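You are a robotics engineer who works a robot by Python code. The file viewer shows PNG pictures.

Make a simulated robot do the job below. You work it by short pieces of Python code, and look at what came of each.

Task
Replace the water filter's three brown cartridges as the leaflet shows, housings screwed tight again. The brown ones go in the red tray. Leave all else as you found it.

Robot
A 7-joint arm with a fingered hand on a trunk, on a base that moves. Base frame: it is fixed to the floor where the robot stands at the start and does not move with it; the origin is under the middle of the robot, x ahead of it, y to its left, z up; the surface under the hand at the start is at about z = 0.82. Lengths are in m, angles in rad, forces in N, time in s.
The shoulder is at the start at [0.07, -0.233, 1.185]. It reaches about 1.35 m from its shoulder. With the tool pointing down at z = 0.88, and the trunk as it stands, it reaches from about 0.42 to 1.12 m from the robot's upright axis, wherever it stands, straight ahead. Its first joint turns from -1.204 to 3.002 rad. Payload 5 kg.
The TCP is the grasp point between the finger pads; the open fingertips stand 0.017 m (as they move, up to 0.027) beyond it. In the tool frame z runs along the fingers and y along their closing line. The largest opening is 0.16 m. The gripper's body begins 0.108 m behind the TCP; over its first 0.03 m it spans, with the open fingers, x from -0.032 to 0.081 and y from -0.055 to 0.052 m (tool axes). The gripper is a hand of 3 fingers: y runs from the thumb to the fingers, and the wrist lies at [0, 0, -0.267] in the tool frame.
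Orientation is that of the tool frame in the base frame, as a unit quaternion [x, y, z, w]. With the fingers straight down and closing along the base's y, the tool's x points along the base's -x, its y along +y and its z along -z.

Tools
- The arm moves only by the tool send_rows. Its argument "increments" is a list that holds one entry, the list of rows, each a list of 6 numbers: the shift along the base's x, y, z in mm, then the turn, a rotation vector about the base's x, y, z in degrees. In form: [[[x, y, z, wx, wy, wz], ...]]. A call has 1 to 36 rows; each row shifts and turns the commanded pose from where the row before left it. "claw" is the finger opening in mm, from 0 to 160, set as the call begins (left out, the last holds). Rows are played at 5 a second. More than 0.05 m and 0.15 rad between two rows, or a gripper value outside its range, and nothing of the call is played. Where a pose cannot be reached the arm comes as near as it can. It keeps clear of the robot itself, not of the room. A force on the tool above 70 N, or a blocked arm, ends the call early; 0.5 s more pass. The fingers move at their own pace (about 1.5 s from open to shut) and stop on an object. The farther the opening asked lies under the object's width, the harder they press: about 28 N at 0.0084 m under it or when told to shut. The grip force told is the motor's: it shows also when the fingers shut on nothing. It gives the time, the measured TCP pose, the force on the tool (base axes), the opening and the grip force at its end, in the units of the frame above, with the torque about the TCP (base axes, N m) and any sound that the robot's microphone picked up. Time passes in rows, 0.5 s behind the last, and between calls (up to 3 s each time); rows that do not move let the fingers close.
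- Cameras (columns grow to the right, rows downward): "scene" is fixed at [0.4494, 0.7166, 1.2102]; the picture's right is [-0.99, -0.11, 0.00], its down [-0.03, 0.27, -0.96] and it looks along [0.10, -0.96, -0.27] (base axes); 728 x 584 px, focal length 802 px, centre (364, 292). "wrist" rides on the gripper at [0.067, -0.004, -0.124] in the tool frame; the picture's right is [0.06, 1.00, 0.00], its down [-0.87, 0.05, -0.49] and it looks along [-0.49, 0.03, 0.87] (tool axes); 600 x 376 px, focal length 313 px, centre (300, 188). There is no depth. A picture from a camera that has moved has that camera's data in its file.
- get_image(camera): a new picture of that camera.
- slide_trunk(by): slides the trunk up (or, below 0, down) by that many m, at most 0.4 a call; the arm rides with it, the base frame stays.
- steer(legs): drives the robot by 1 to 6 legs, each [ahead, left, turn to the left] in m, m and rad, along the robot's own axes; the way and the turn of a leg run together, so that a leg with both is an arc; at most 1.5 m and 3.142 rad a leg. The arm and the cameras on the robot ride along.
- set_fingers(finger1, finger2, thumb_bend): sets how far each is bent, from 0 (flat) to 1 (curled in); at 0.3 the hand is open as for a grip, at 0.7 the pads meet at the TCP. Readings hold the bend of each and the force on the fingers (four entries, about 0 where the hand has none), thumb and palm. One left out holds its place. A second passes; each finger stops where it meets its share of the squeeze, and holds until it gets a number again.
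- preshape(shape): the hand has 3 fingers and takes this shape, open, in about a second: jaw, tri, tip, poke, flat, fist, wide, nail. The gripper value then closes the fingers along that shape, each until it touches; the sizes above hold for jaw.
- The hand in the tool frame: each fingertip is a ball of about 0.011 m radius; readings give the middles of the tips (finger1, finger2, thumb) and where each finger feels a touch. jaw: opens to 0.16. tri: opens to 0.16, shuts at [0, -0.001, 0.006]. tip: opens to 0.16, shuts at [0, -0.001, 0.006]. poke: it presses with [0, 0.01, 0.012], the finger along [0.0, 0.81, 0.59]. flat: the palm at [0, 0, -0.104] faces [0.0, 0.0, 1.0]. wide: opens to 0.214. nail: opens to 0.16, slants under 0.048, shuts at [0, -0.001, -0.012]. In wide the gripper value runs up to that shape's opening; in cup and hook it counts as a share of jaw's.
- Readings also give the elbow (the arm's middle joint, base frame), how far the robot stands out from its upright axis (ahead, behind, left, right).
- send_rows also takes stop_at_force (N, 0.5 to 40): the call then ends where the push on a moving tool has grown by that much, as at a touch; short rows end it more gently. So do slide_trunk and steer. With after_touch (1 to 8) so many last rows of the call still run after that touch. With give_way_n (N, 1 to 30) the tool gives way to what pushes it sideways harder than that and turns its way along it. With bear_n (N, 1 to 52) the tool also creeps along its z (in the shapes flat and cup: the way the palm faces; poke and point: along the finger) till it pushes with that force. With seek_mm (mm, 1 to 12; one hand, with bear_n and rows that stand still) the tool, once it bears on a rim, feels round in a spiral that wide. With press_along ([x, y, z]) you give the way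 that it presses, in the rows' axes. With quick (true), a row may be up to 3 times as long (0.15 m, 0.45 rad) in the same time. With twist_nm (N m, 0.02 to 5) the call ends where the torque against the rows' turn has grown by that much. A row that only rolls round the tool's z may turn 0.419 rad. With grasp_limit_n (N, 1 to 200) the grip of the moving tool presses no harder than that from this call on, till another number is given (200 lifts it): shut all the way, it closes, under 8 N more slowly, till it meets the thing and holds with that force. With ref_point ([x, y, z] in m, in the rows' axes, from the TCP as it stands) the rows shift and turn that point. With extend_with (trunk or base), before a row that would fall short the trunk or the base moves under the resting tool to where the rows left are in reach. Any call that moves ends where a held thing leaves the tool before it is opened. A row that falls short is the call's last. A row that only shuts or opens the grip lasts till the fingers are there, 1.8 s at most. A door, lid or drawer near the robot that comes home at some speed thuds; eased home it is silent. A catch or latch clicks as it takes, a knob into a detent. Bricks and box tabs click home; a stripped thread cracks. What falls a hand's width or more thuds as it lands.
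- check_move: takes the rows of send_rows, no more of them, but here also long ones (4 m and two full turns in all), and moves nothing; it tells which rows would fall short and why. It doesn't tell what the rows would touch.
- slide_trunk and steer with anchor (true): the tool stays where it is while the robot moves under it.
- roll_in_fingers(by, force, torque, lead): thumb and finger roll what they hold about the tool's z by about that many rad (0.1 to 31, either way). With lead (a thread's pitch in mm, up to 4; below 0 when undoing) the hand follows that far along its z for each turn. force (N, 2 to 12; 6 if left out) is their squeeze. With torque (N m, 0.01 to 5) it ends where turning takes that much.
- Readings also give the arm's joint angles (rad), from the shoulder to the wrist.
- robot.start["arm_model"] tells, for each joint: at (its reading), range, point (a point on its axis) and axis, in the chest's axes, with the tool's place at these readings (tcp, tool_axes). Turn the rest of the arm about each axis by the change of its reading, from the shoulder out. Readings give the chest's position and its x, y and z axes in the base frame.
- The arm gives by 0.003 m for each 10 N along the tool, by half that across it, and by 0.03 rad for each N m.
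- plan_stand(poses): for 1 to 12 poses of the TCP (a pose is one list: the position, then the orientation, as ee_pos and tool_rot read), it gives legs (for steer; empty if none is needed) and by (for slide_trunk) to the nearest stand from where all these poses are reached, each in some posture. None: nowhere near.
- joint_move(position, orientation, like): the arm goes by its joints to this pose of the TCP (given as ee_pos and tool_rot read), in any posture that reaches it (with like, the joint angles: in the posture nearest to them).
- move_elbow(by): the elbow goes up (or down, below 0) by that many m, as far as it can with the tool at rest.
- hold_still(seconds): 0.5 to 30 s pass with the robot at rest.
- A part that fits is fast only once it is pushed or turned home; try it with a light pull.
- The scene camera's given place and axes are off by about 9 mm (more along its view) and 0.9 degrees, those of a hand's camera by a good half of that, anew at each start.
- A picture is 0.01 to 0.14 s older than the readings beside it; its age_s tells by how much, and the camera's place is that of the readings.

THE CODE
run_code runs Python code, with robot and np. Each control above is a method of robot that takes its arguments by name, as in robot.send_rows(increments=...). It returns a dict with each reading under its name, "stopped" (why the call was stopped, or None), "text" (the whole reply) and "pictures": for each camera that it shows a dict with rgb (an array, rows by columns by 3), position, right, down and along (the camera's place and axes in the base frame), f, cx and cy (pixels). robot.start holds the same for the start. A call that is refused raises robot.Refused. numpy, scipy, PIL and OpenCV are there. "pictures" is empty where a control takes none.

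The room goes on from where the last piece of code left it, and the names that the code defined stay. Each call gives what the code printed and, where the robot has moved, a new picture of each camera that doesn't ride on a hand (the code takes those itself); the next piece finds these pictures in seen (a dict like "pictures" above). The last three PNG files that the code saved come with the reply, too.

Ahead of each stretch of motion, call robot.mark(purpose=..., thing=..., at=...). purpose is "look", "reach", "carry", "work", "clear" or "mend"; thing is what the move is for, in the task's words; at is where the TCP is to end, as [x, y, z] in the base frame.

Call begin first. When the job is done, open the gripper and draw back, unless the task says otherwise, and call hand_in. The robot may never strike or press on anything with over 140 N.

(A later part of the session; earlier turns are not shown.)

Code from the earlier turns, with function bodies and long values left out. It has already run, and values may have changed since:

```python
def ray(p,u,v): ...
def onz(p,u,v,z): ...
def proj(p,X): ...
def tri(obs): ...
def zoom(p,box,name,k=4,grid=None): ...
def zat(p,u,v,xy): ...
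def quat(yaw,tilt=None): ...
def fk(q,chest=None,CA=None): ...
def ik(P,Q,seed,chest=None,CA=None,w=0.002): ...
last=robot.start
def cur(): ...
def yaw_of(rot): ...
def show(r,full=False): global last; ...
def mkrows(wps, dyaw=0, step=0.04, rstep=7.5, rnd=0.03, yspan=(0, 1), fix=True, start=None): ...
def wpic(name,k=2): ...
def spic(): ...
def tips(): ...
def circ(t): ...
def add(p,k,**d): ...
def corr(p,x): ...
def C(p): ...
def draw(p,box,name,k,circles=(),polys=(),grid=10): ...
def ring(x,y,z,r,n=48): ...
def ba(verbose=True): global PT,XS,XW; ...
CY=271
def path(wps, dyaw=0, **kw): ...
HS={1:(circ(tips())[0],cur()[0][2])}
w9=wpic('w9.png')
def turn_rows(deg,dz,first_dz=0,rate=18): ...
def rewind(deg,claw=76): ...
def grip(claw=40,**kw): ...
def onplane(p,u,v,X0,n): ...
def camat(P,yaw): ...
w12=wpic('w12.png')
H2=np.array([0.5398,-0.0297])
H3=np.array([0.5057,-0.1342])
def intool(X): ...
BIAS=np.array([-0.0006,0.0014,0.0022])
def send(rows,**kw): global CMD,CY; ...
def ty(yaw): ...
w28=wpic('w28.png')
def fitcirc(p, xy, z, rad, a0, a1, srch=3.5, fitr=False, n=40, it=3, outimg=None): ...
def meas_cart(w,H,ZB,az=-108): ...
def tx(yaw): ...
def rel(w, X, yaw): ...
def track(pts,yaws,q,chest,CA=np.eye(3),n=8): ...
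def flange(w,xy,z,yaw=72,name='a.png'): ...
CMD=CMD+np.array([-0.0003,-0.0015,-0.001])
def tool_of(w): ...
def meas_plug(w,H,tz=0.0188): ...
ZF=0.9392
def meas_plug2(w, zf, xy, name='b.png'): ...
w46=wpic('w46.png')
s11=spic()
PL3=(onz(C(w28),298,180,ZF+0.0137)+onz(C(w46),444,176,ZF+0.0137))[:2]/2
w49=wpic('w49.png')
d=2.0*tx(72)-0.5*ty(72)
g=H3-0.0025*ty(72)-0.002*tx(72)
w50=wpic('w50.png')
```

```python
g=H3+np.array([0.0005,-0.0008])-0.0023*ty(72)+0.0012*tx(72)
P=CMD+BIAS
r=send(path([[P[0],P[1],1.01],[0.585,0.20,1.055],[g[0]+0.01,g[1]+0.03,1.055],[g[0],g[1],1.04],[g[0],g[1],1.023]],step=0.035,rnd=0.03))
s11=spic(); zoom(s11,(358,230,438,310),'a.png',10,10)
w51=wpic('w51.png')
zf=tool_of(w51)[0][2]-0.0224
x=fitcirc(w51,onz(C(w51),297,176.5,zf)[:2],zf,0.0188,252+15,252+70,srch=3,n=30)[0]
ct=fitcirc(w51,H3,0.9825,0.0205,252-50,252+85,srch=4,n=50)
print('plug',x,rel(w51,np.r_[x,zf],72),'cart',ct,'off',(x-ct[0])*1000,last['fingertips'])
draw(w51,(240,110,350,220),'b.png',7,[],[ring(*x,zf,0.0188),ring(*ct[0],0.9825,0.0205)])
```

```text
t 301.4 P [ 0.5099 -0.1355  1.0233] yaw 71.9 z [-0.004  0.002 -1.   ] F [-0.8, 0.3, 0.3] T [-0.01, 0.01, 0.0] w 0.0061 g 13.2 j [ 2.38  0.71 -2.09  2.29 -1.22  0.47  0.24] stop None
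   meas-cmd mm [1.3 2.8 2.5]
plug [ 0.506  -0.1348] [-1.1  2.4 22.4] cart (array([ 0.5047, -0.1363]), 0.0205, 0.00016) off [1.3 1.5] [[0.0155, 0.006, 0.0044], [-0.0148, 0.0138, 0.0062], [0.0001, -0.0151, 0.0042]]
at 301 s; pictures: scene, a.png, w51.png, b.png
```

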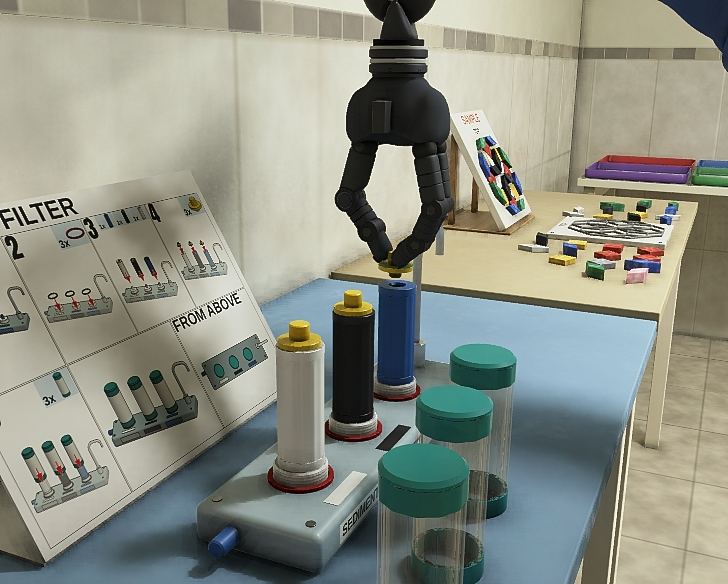

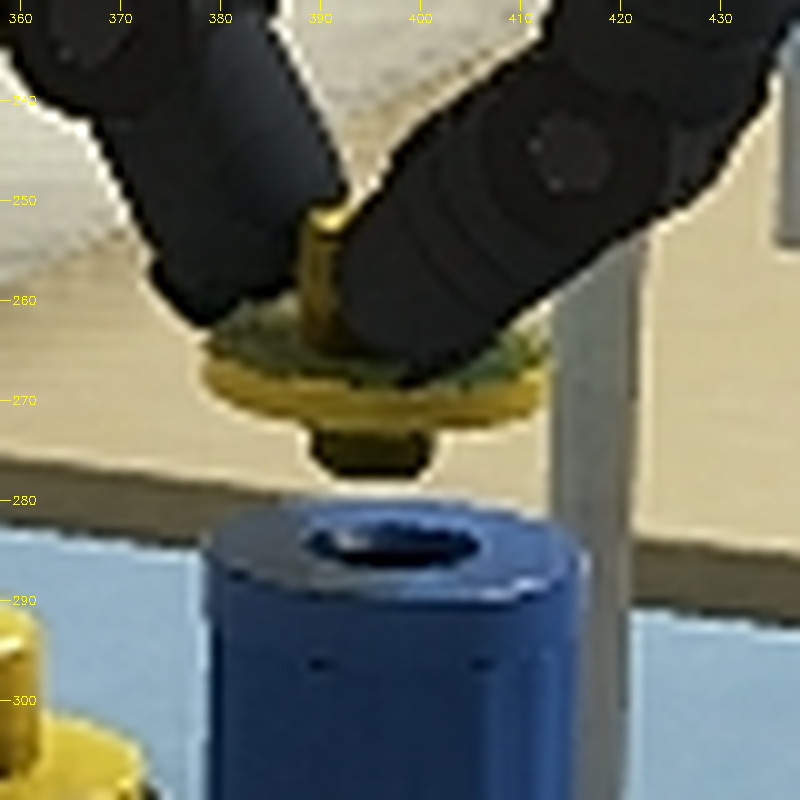

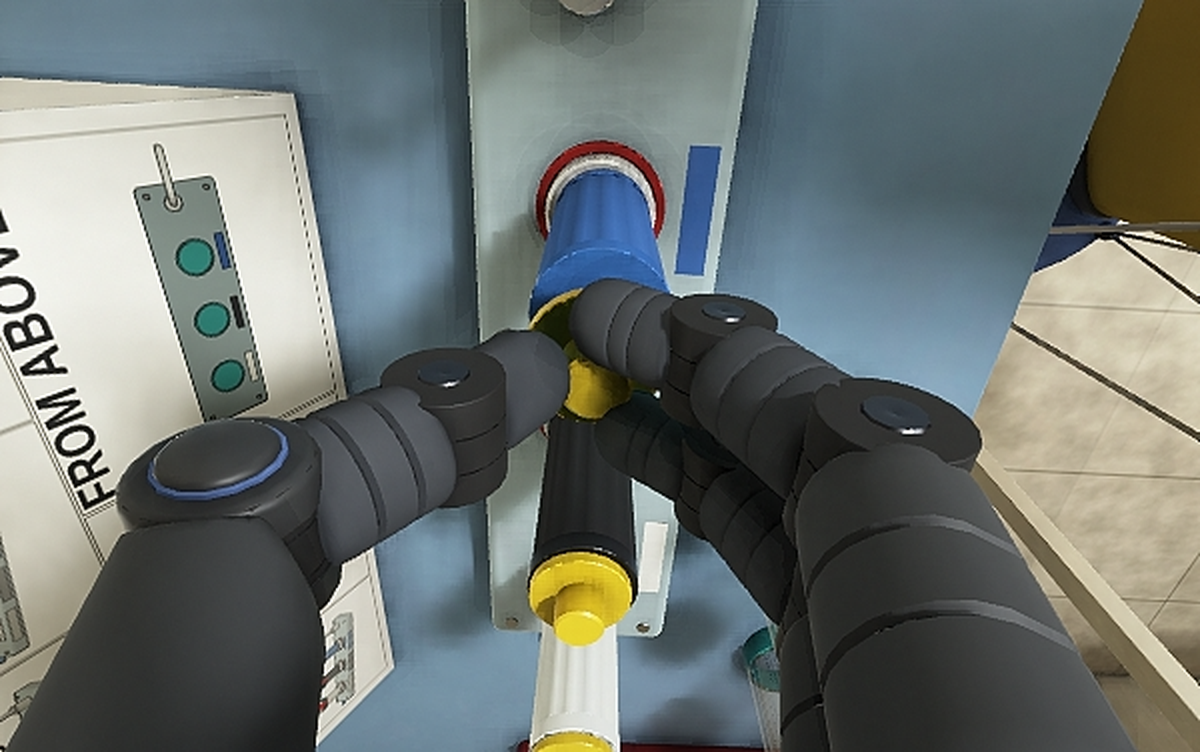

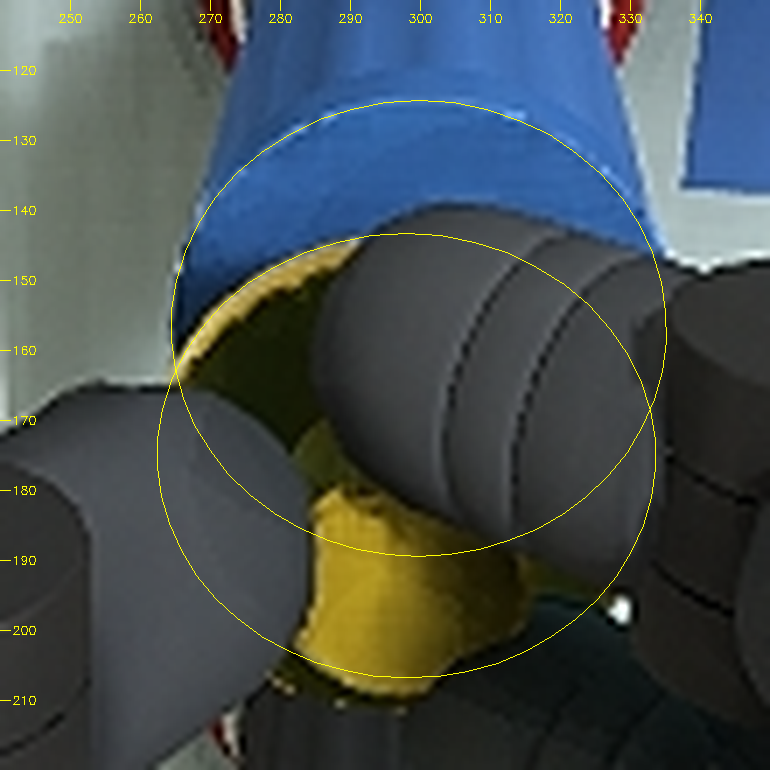

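```python
r=send([[-1.8,-1.2,-2,0,0,0]]+[[0,0,-3,0,0,0]]*7,stop_at_force=2.5)
s11=spic(); zoom(s11,(358,230,438,310),'a.png',10,10)
```

```text
t 303.6 P [ 0.5069 -0.1364  1.0047] yaw 71.9 z [-0.004  0.002 -1.   ] F [-0.1, -0.4, 2.1] T [-0.02, 0.01, 0.01] w 0.0061 g 13.1 j [ 2.35  0.72 -2.1   2.3  -1.21  0.44  0.26] stop stopped in row 8: the force on the tool changed by as much as was asked; the commanded pose now lies on the row's line, as far along as the tool got
at 304 s; pictures: scene, a.png
```

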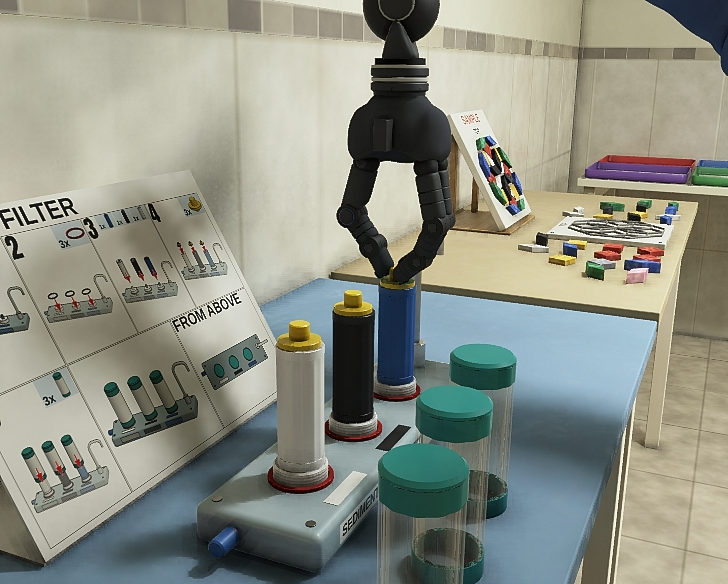

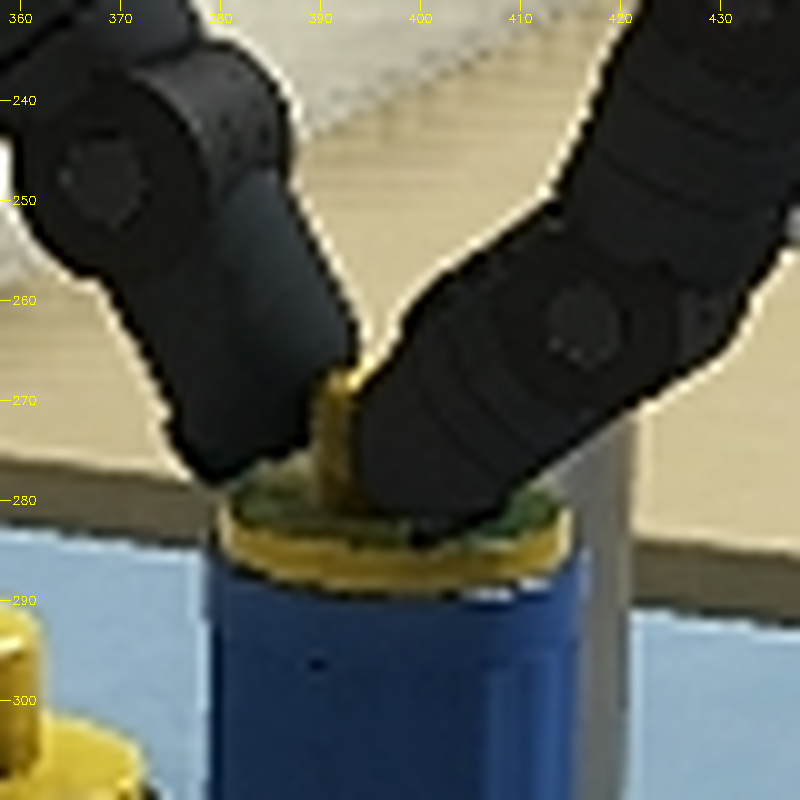

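```python
robot.mark(purpose='clear',thing='yellow plug',at=[0.507,-0.136,1.035])
r=send([[0,0,1.5,0,0,0],[0,0,1,0,0,0],[0,0,3,0,0,0],[0,0,10,0,0,0],[0,0,17,0,0,0]],claw=26)
s11=spic(); zoom(s11,(358,230,438,310),'a.png',10,10)
BIAS=np.array([-0.0008,0.0025,0.0024])
g=HS[3][0]-0.0016*ty(162)
robot.mark(purpose='reach',thing='membrane housing',at=[g[0],g[1],0.956])
rows=path([[0.49,-0.11,1.055],[g[0],g[1],1.045],[g[0],g[1],1.0]],dyaw=162-CY,step=0.04,rstep=8.3,rnd=0.03)
print(robot.check_move(increments=[rows.tolist()+[[0,0,-45,0,0,0]]])['text'].split('\n')[0])
r=send(rows,claw=76,grasp_limit_n=200)
w52=wpic('w52.png')
def meas_top(w,xy,z,yaw,name='b.png'):
    f=fitcirc(w,xy,z-0.003,0.029,yaw-100,yaw+100,srch=7,fitr=True,n=80)
    uv=proj(C(w),np.r_[f[0],z]).astype(int)
    draw(w,(uv[0]-80,uv[1]-75,uv[0]+80,uv[1]+75),name,5,[],[ring(*f[0],z-0.003,f[1])])
    rr=rel(w,np.r_[f[0],z-0.003],yaw);print(f,rr);return f,rr
meas_top(w9,H2,1.008,-52); meas_top(w12,H3,1.008,-56)
f,rr=meas_top(w52,HS[3][0],0.9695,162)
```

```text
t 305.2 P [ 0.5074 -0.1373  1.0389] yaw 71.9 z [-0.004  0.002 -1.   ] F [-0.2, -0.4, 0.2] T [-0.02, -0.03, 0.03] w 0.0257 g 0.1 j [ 2.39  0.72 -2.07  2.28 -1.24  0.5   0.24] stop None
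   meas-cmd mm [0.6 2.2 3.9]
every row is in reach
t 308.1 P [0.4179 0.0369 1.0007] yaw 162.1 z [-0.003 -0.004 -1.   ] F [0.6, -0.7, -0.1] T [-0.02, -0.01, -0.01] w 0.0759 g 0.0 j [ 2.33  0.39 -1.93  2.39 -1.03  0.44 -0.84] stop None
   meas-cmd mm [1.  2.2 3.1]
(array([ 0.5396, -0.0304]), np.float64(0.0295), 0.00018) [-1.6  0.1 -9.6]
(array([ 0.5044, -0.1348]), np.float64(0.0294), 0.00018) [ 1.  -1.2 -9.2]
(array([0.4168, 0.0357]), np.float64(0.0292), 0.00012) [ 0.3  1.9 35.2]
at 308 s; pictures: scene, a.png, w52.png, b.png
```

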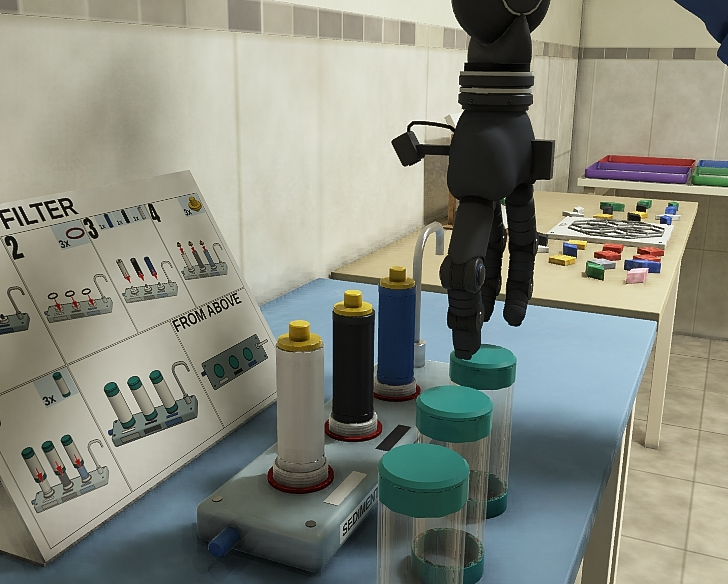

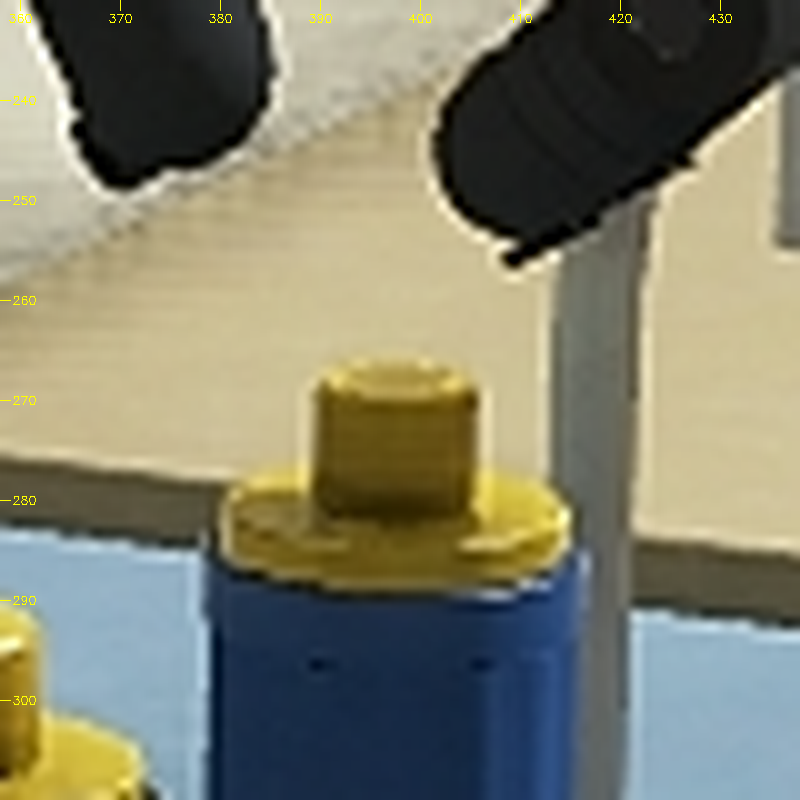

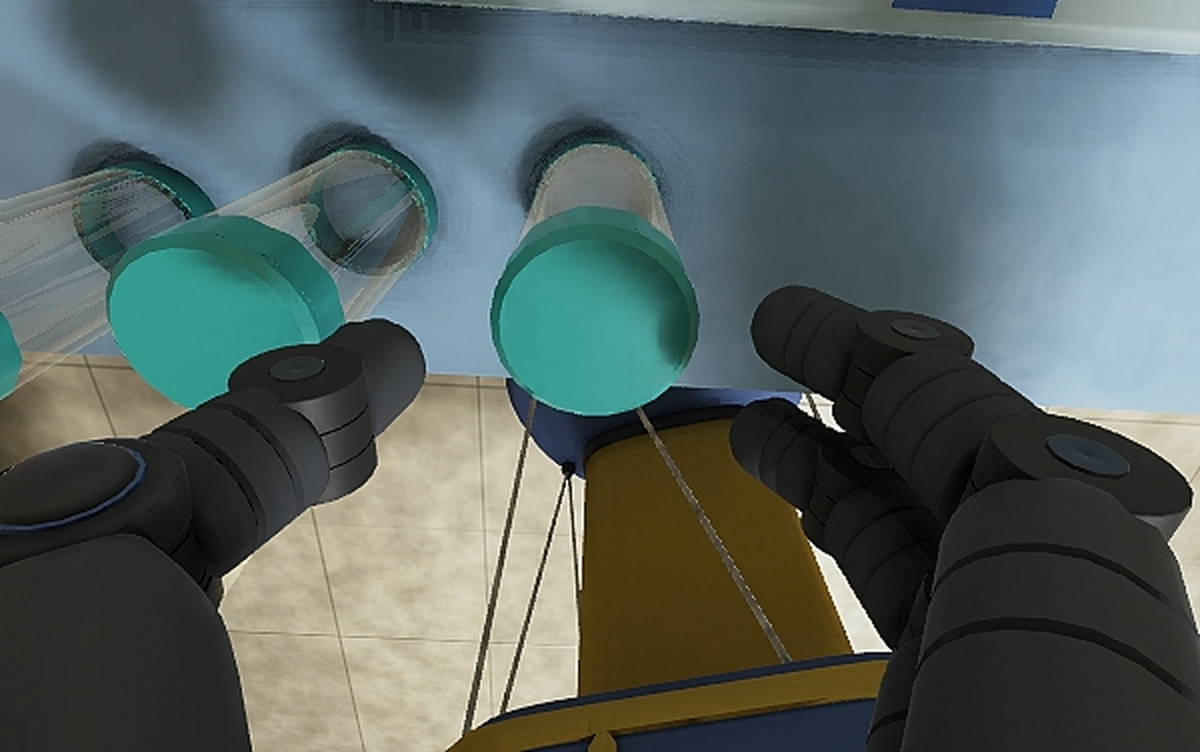

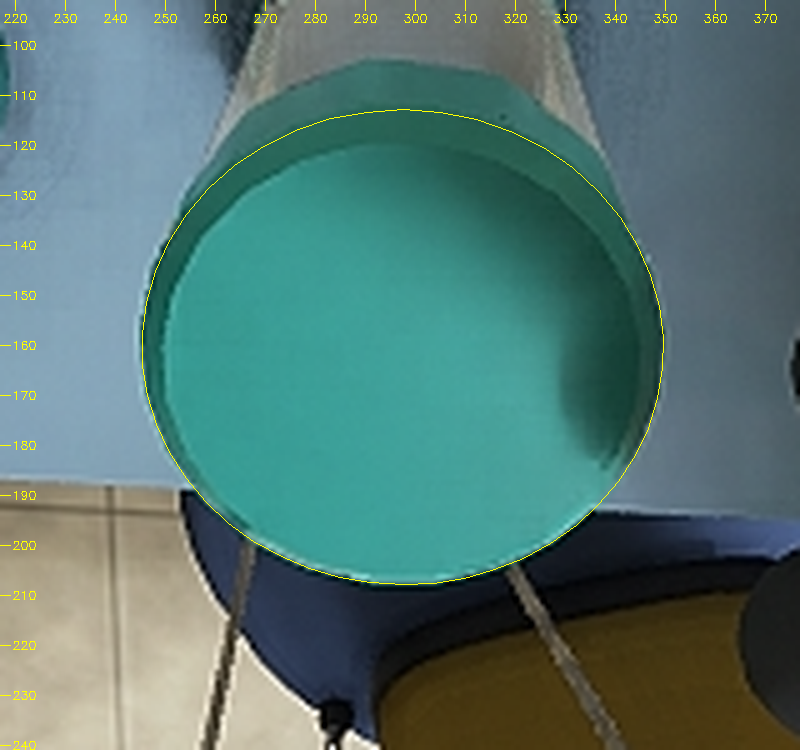

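```python
r=send([[0,0,-27,0,0,0],[0,0,-17.5,0,0,0]])
grip()
w53=wpic('w53.png')
def meas_house(w,yaw,H=None,name='b.png'):
    Pt,Rt=tool_of(w);az=yaw+180
    zt=Pt[2]+0.0093;zb=zt-0.1445
    tp=fitcirc(w,onz(C(w),295,203,zt)[:2],zt,0.0293,yaw-75,yaw+75,srch=7,n=60)
    ft=fitcirc(w,tp[0],zb,0.0285,az-55,az+55,srch=5,n=50)
    print('top',tp,rel(w,np.r_[tp[0],zt],yaw),'foot',ft,rel(w,np.r_[ft[0],zb],yaw),'lean',(tp[0]-ft[0])*1000)
    pl=[ring(*tp[0],zt,0.0293),ring(*ft[0],zb,0.0285)]
    rg=None
    if H is not None:
        rg=fitcirc(w,H,0.859,0.0295,az-80,az+80,srch=3,n=60);print('ring',rg,'off',(ft[0]-rg[0])*1000);pl.append(ring(*rg[0],0.859,0.0295));rg=rg[0]
    draw(w,(215,40,375,270),name,4,[],pl)
    return tp[0],ft[0],rg
meas_house(w53,162)
```

```text
t 309.0 P [0.4163 0.0375 0.9563] yaw 162.1 z [-0.003 -0.004 -1.   ] F [-0.4, 0.0, -0.3] T [-0.03, -0.03, 0.03] w 0.0759 g 0.0 j [ 2.26  0.37 -1.97  2.41 -1.02  0.34 -0.83] stop None
   meas-cmd mm [-0.6  2.8  3.2]
t 310.1 P [0.4167 0.0377 0.9561] yaw 161.9 z [-0.003 -0.004 -1.   ] F [0.4, 0.5, -0.3] T [0.03, 0.0, 0.0] w 0.0507 g 27.9 j [ 2.26  0.37 -1.97  2.4  -1.02  0.34 -0.83] stop None
   meas-cmd mm [-0.2  3.   3. ]
   tips [[0.0148, 0.0359, 0.0058], [-0.0145, 0.0346, 0.0061], [0.001, -0.0357, 0.0037]] (array([0.41785553, 0.03593081]), np.float64(0.037013491031683075))
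top (array([0.4152, 0.0359]), 0.0293, 0.00014) [-0.9  1.9 -9.3] foot (array([0.4136, 0.0374]), 0.0285, 0.0003) [ -2.    0.7 135.2] lean [ 1.6 -1.5]
at 310 s; pictures: scene, w53.png, b.png
```

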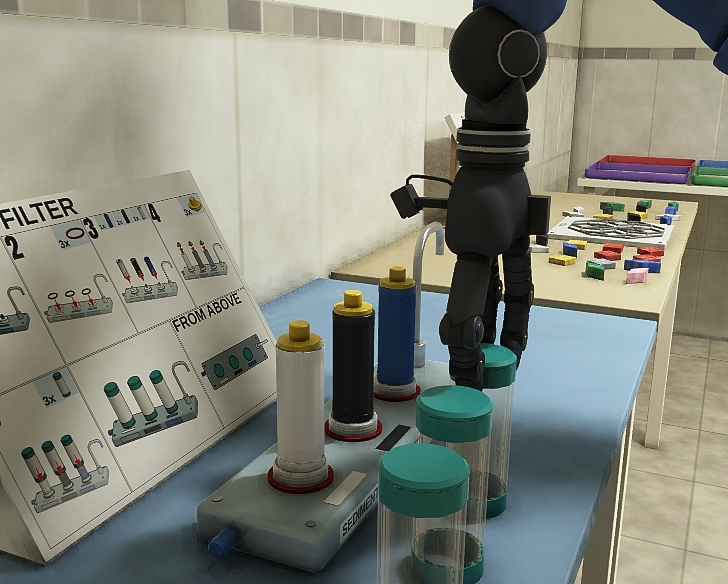

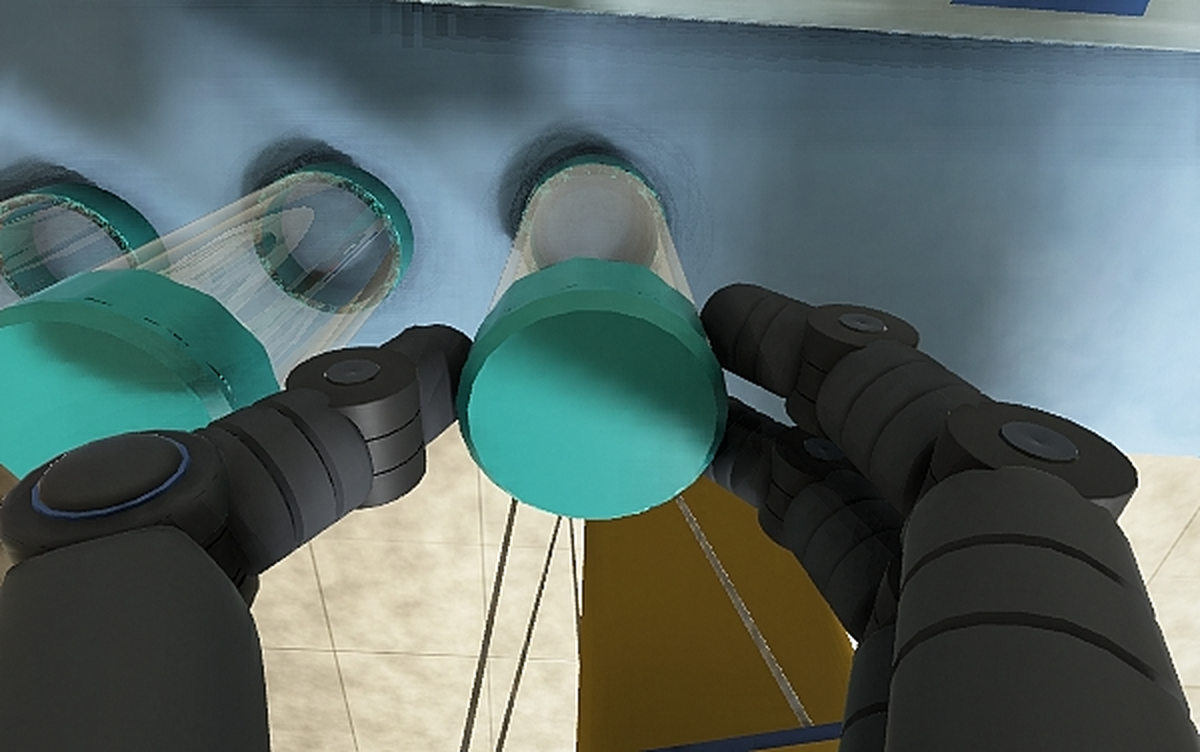

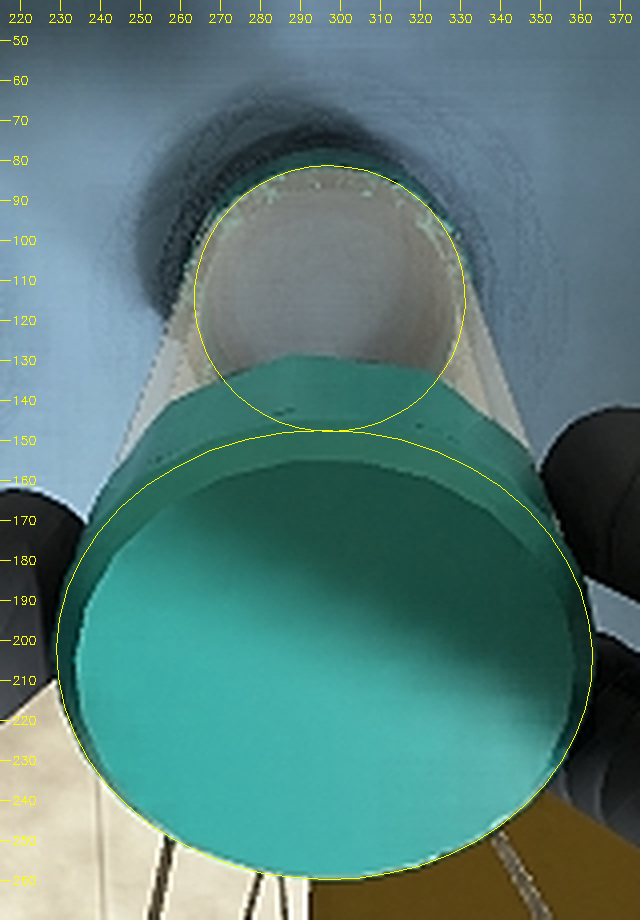

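```python
YW=250
g=H3-0.0012*ty(YW)-0.0008*tx(YW)
robot.mark(purpose='carry',thing='membrane housing',at=[g[0],g[1],1.005])
P=CMD+BIAS
rows=path([[P[0],P[1],1.11],[0.47,-0.065,1.175],[g[0],g[1],1.175],[g[0],g[1],1.148]],dyaw=YW-CY,step=0.035,rnd=0.04,yspan=(0.08,0.92))
print(robot.check_move(increments=[rows.tolist()])['text'].split('\n')[0])
r=send(rows)
w54=wpic('w54.png')
s12=spic(); zoom(s12,(358,215,438,295),'a.png',10,10)
zoom(w54,(245,40,355,150),'b.png',8,10)
```

```text
every row is in reach
t 313.7 P [ 0.5052 -0.1347  1.1478] yaw -110.2 z [ 0.002  0.004 -1.   ] F [-0.7, -0.5, -1.5] T [-0.03, -0.02, 0.01] w 0.0506 g 28.1 j [ 2.63  0.66 -2.15  2.2  -1.22  0.72 -2.94] stop None
   meas-cmd mm [0.1 2.3 2.2]
at 314 s; pictures: scene, w54.png, a.png, b.png
```

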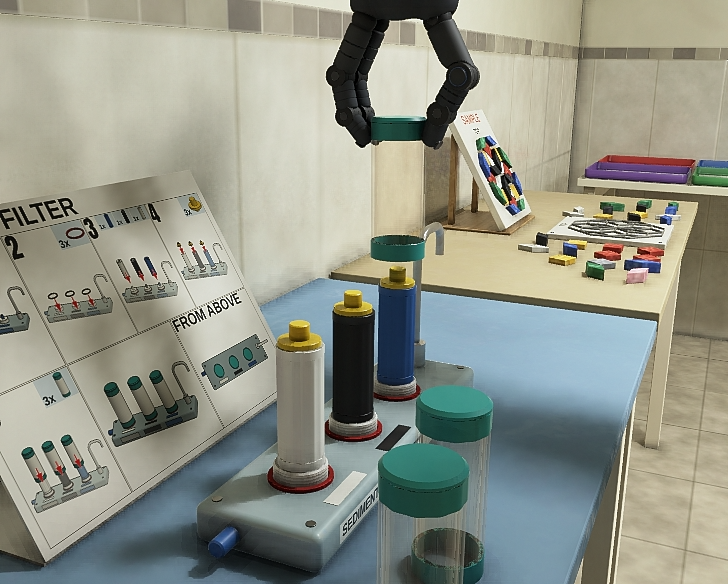

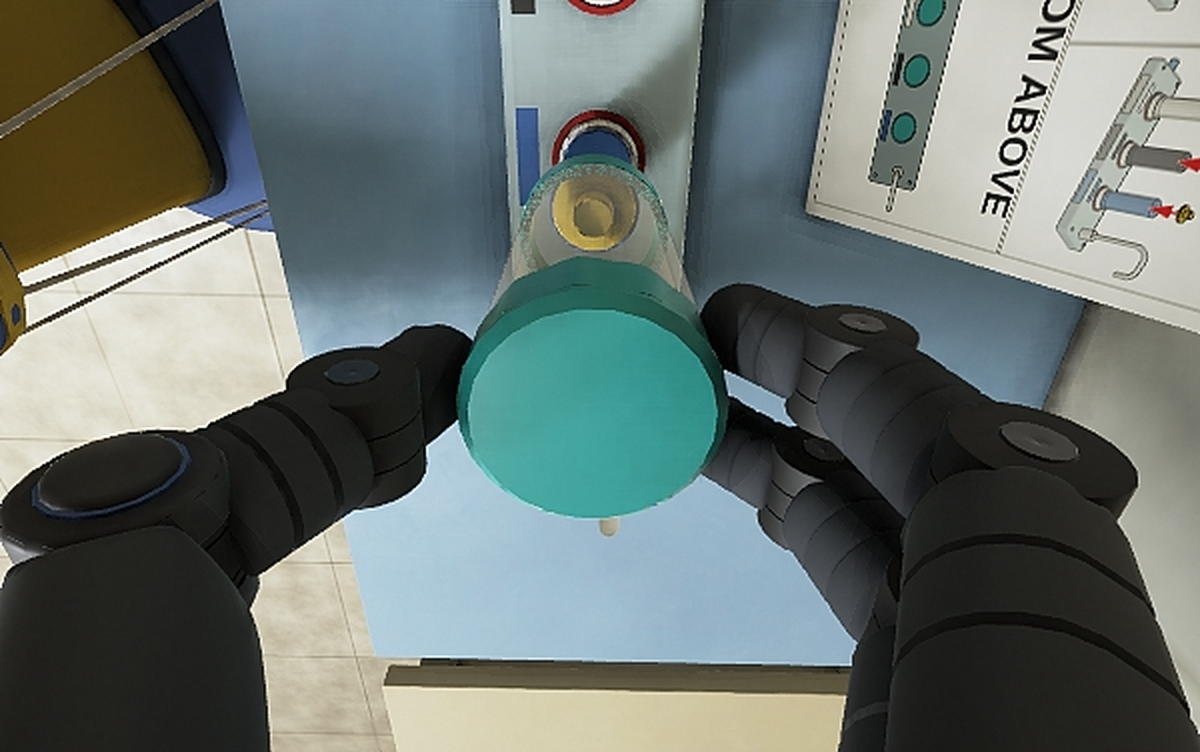

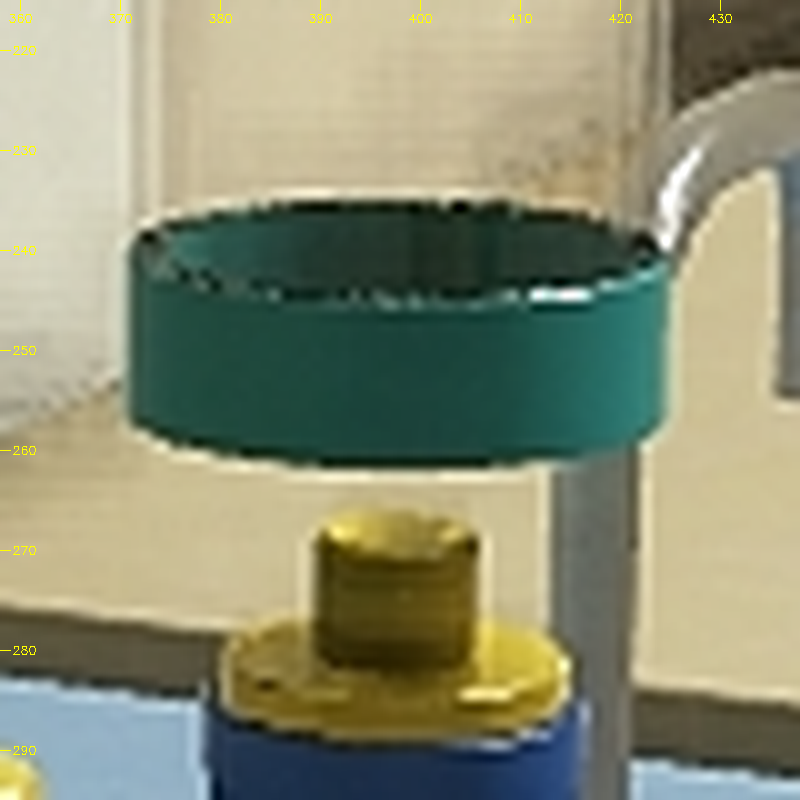

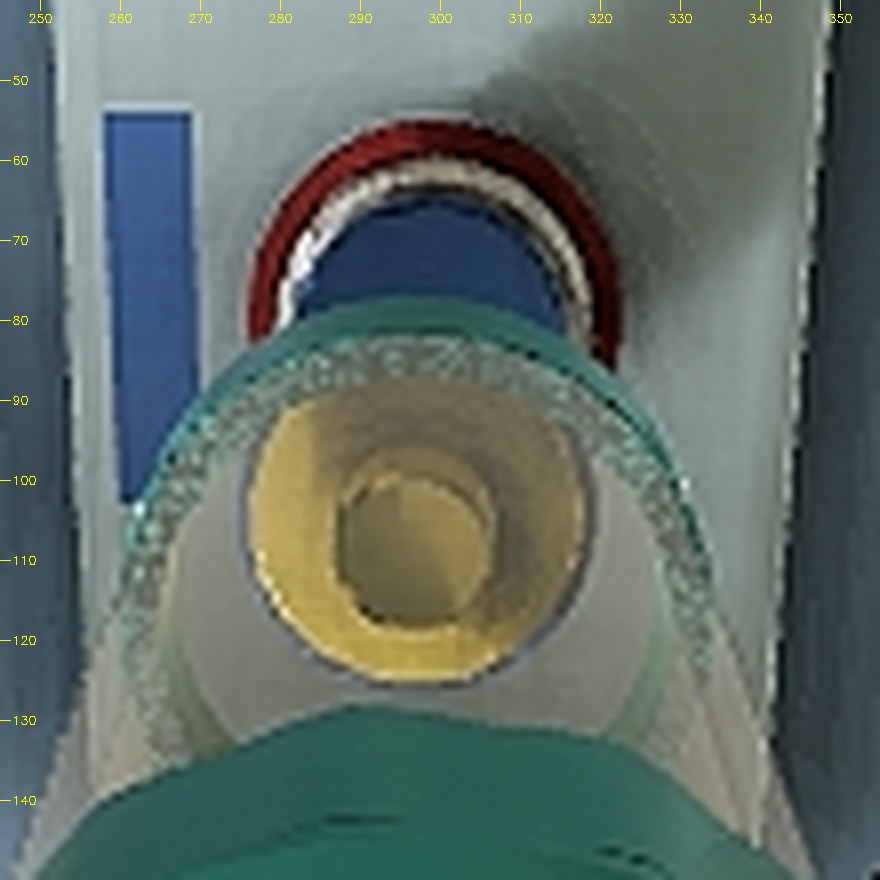

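```python
def meas_house(w,yaw,H=None,name='b.png',vtop=77.0,utop=297.5):
    Pt,Rt=tool_of(w);az=yaw+180
    zt=Pt[2]+0.0093;zb=zt-0.1445
    tp=fitcirc(w,onz(C(w),295,203,zt)[:2],zt,0.0293,yaw-75,yaw+75,srch=7,n=60)
    g0=onz(C(w),utop,vtop,zb)[:2]+0.029*np.array([np.cos(np.radians(yaw)),np.sin(np.radians(yaw))])
    ft=fitcirc(w,g0,zb,0.029,az-55,az+55,srch=1.6,n=50)
    print('top',tp,rel(w,np.r_[tp[0],zt],yaw),'foot',ft,rel(w,np.r_[ft[0],zb],yaw),'lean',(tp[0]-ft[0])*1000)
    pl=[ring(*tp[0],zt,0.0293),ring(*ft[0],zb,0.029)]
    rg=None
    if H is not None:
        rg=fitcirc(w,H,0.859,0.0295,az-80,az+80,srch=2.5,n=60);print('ring',rg,'off',(ft[0]-rg[0])*1000);pl.append(ring(*rg[0],0.859,0.0295));rg=rg[0]
    draw(w,(235,40,365,160),name,7,[],pl)
    return tp[0],ft[0],rg
tp,ft,rg=meas_house(w54,YW,H3)
print('knob',onz(C(w54),296.3,109,1.001))
```

```text
top (array([ 0.5062, -0.1372]), 0.0293, 0.00023) [-0.2  1.9 -9.3] foot (array([ 0.5047, -0.1354]), 0.029, 0.00013) [  0.9   0.  135.2] lean [ 1.5 -1.8]
ring (array([ 0.5053, -0.1373]), 0.0295, 0.00015) off [-0.6  1.9]
knob [ 0.50408177 -0.13551576  1.001     ]
at 314 s; pictures: b.png
```

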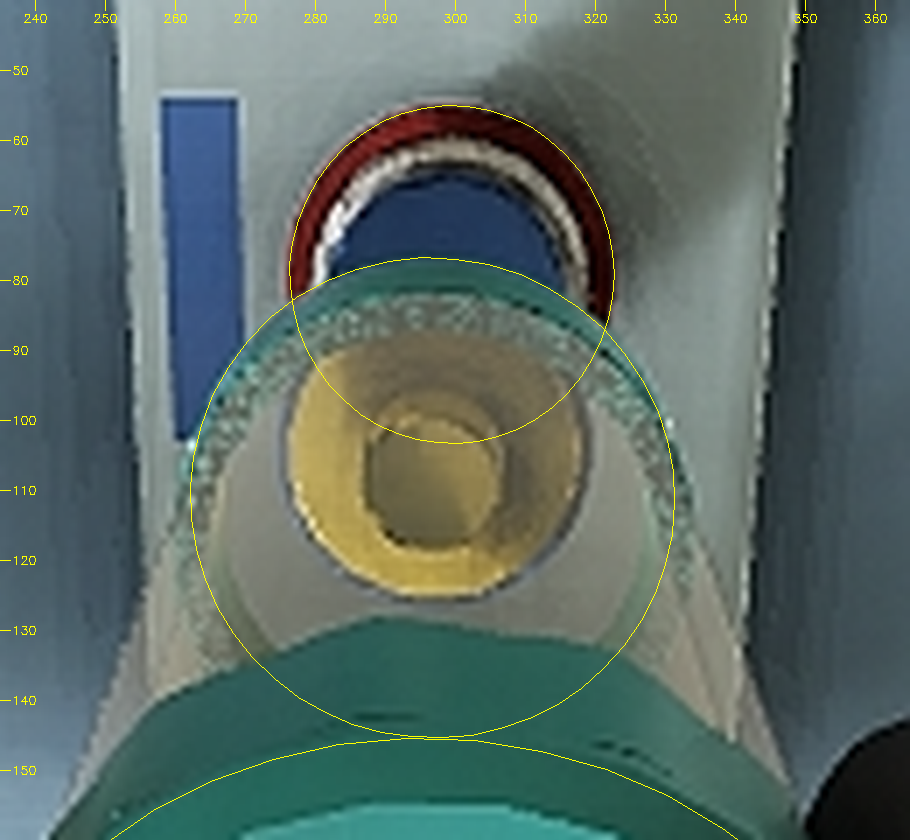

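```python
r=send([[0,0,-10,0,0,0],[0,0,-18,0,0,0],[0,-0.3,-22,0,0,0]]+[[0,-0.1,-24,0,0,0]]*3+[[0,0,-11,0,0,0]])
w55=wpic('w55.png')
s12=spic(); zoom(s12,(355,340,435,410),'a.png',10,10)
tp,ft,rg=meas_house(w55,YW,H3)
```

```text
t 315.6 P [ 0.5042 -0.1338  1.0172] yaw -110.2 z [ 0.002  0.004 -1.   ] F [-0.6, 0.6, -0.5] T [0.01, -0.01, 0.0] w 0.0504 g 28.3 j [ 2.45  0.68 -2.21  2.31 -1.11  0.47 -2.84] stop None
   meas-cmd mm [-0.9  3.8  4.6]
top (array([ 0.5059, -0.1367]), 0.0293, 0.00024) [-0.2  2.  -9.3] foot (array([ 0.5048, -0.1347]), 0.029, 0.00021) [  1.    0.2 135.2] lean [ 1.1 -2. ]
ring (array([ 0.5047, -0.1356]), 0.0295, 0.00032) off [0.1 0.9]
at 316 s; pictures: scene, w55.png, a.png, b.png
```

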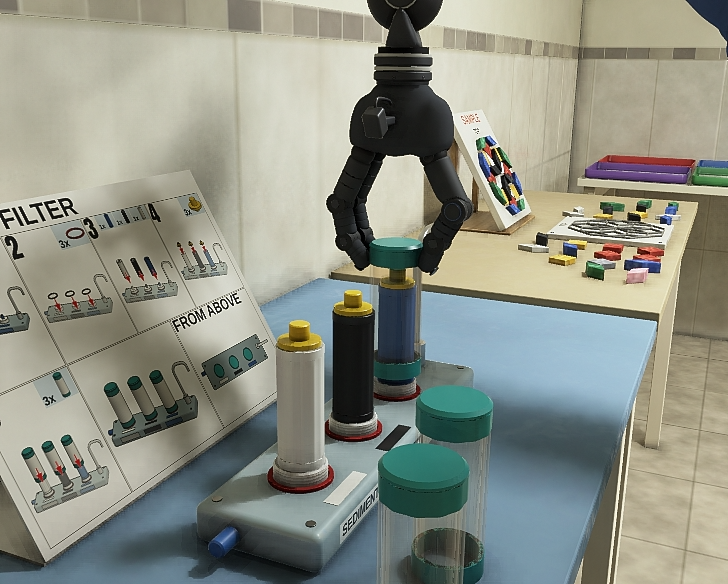

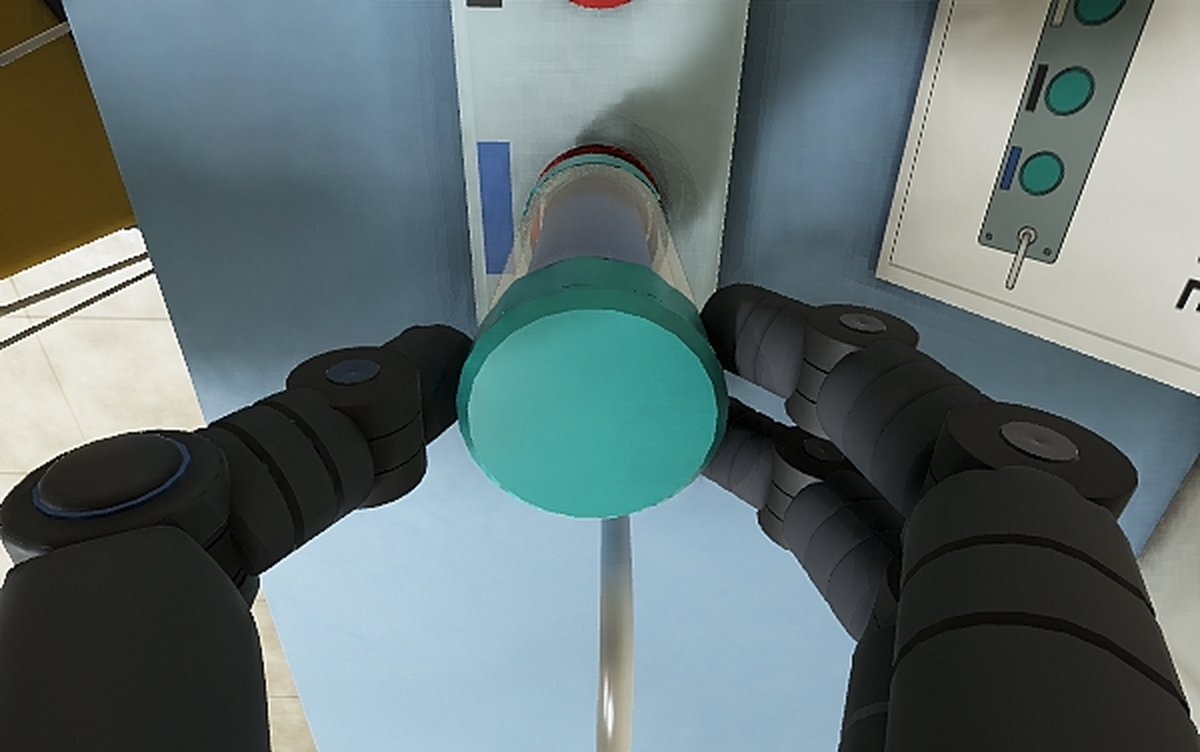

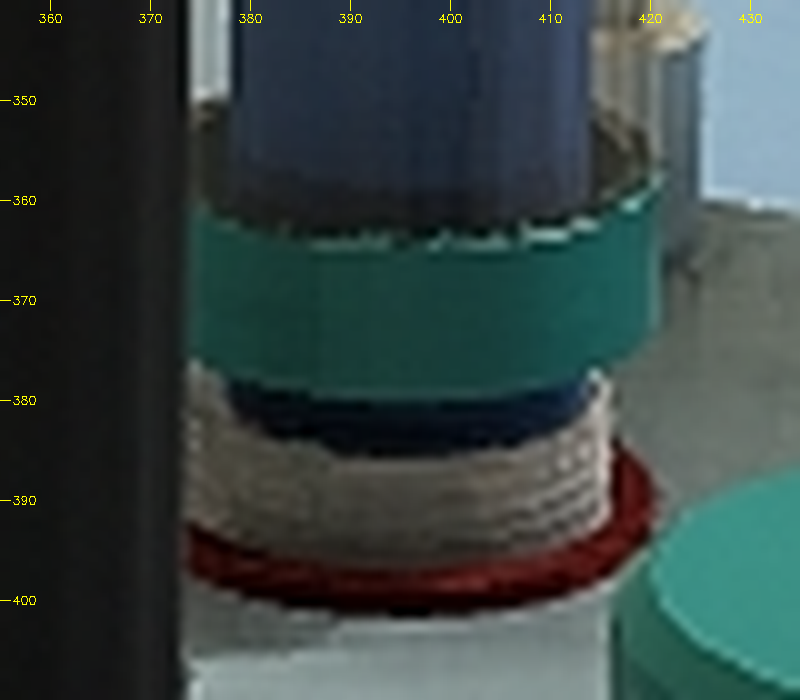

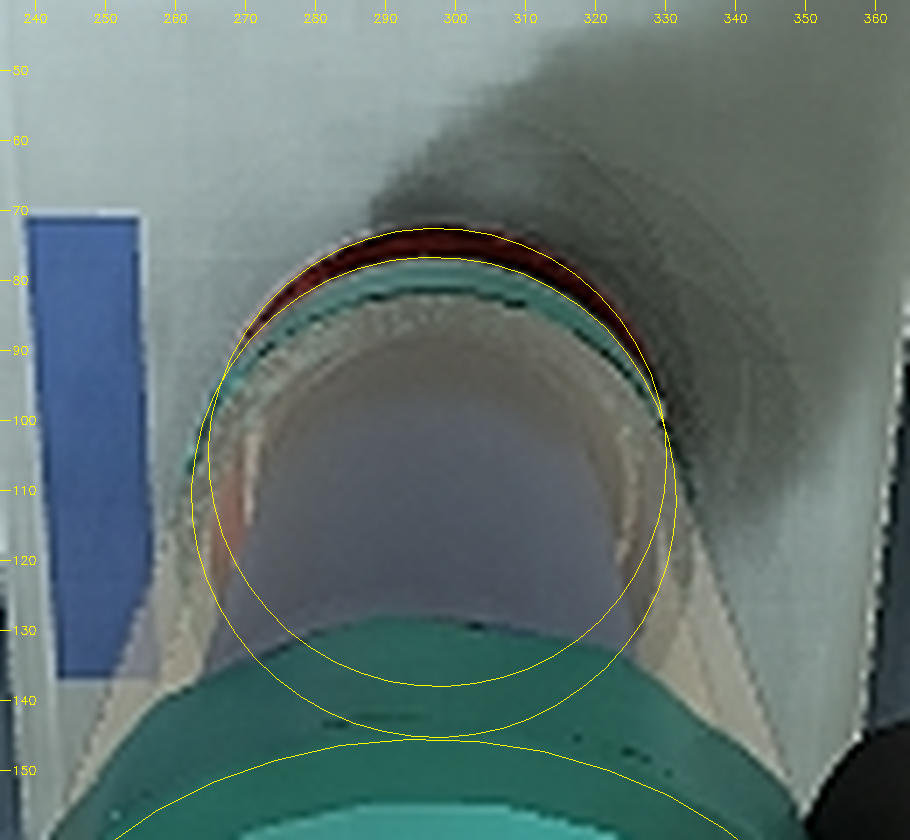

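```python
r=send([[0.3,-0.7,-2,0,0,0]]+[[0,0,-3,0,0,0]]*7,stop_at_force=5)
print(r['text'])
s12=spic(); zoom(s12,(355,340,435,410),'a.png',10,10)
```

```text
t 317.3 P [ 0.5042 -0.1345  1.0038] yaw -110.1 z [ 0.001  0.006 -1.   ] F [-3.5, 4.4, -1.3] T [-0.03, 0.01, 0.03] w 0.0503 g 28.1 j [ 2.43  0.68 -2.21  2.31 -1.1   0.44 -2.84] stop stopped in row 6: the force on the tool changed by as much as was asked; the commanded pose now lies on the row's line, as far along as the tool got
time_s: 317.3
ee_pos: [0.5042, -0.1345, 1.0038]
tool_rot: [0.82, 0.573, 0.002, -0.002]
wrist_force: [-3.5, 4.4, -1.3]
wrist_torque: [-0.03, 0.01, 0.03]
grip_width: 0.0503
gripper_force: 28.1
shape: jaw
bend: [0.58, 0.59, 0.57]
finger forces: [13.0, 12.4, 0.0, 0.0, 27.7, 0.1]
fingertips: [[0.0146, 0.0358, 0.0071], [-0.0153, 0.0341, 0.0049], [0.0003, -0.037, 0.0036]]
touch: [[0.0116, 0.0276, 0.0059], [-0.0131, 0.0271, 0.0051], [0.0005, -0.0284, 0.0043]]
joint angles: [2.431, 0.677, -2.21, 2.311, -1.105, 0.442, -2.836]
elbow: [0.3244, -0.5034, 1.5131]
joints allow a turn about the tool's z of: [5.76, -0.175]
trunk travel left (down, up): [-0.572, 0.368]
robot x, y, heading: [-0.055, 0.0587, -0.006]
stands out: [0.648, 0.28, 0.28, 0.664]
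chest position: [-0.0539, 0.0559, 1.1814]
chest axes: [[1.0, -0.0027, -0.0032], [0.0027, 1.0, 0.0035], [0.0032, -0.0035, 1.0]]
stopped in row 6: the force on the tool changed by as much as was asked; the commanded pose now lies on the row's line, as far along as the tool got
at 317 s; pictures: scene, a.png
```

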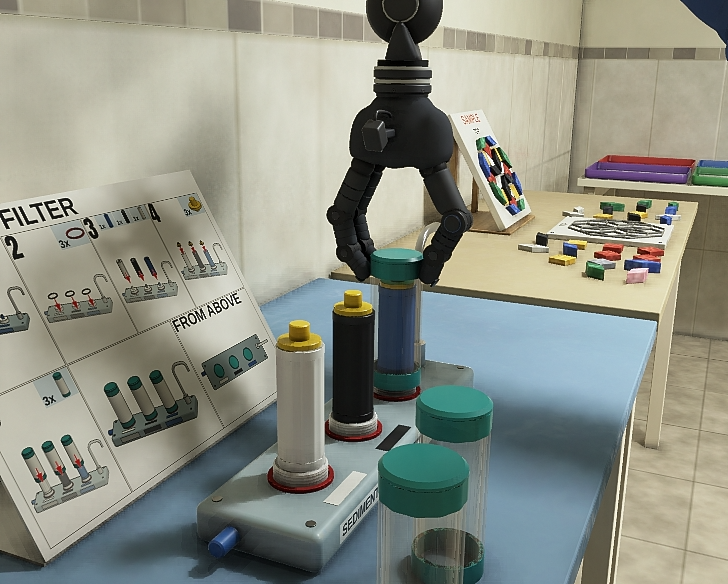

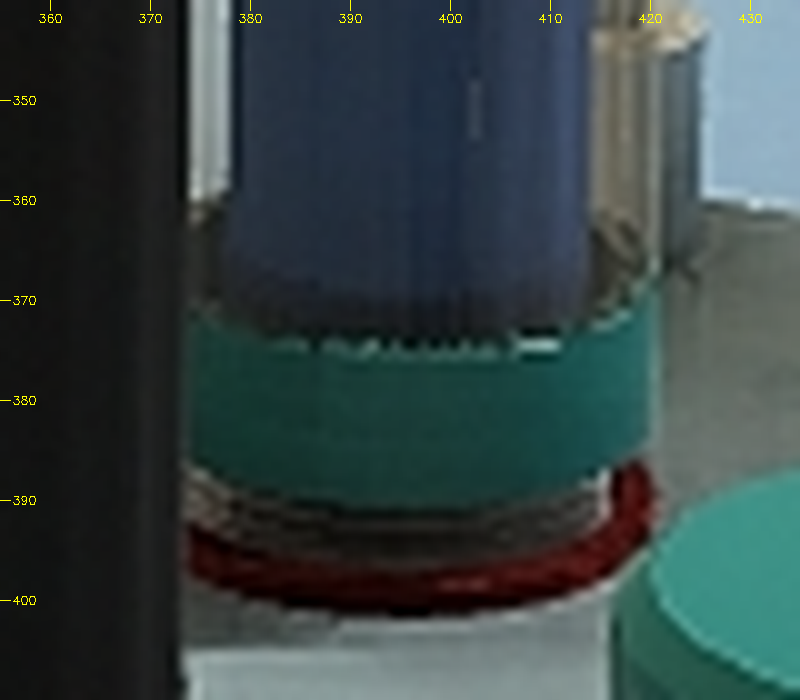

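```python
robot.mark(purpose='work',thing='membrane housing',at=[H3[0],H3[1],0.995])
rows=turn_rows(-320,-2.7,-1.0); rows[0,:2]=[0.1,0.6]
r=send(rows,quick=True,twist_nm=0.5); print(circ(tips()))
s12=spic(); zoom(s12,(355,340,435,410),'a.png',10,10)
```

```text
t 321.5 P [ 0.5057 -0.1346  1.001 ] yaw -70.5 z [ 0.  0. -1.] F [-4.1, -1.3, 1.1] T [-0.04, 0.01, 0.03] w 0.0502 g 27.7 j [ 2.3   0.73 -2.04  2.31 -1.25  0.42  2.74] stop None
   meas-cmd mm [0.2 3.1 3.3]
(array([ 0.50567932, -0.13290325]), np.float64(0.037570639290834845))
at 322 s; pictures: scene, a.png
```

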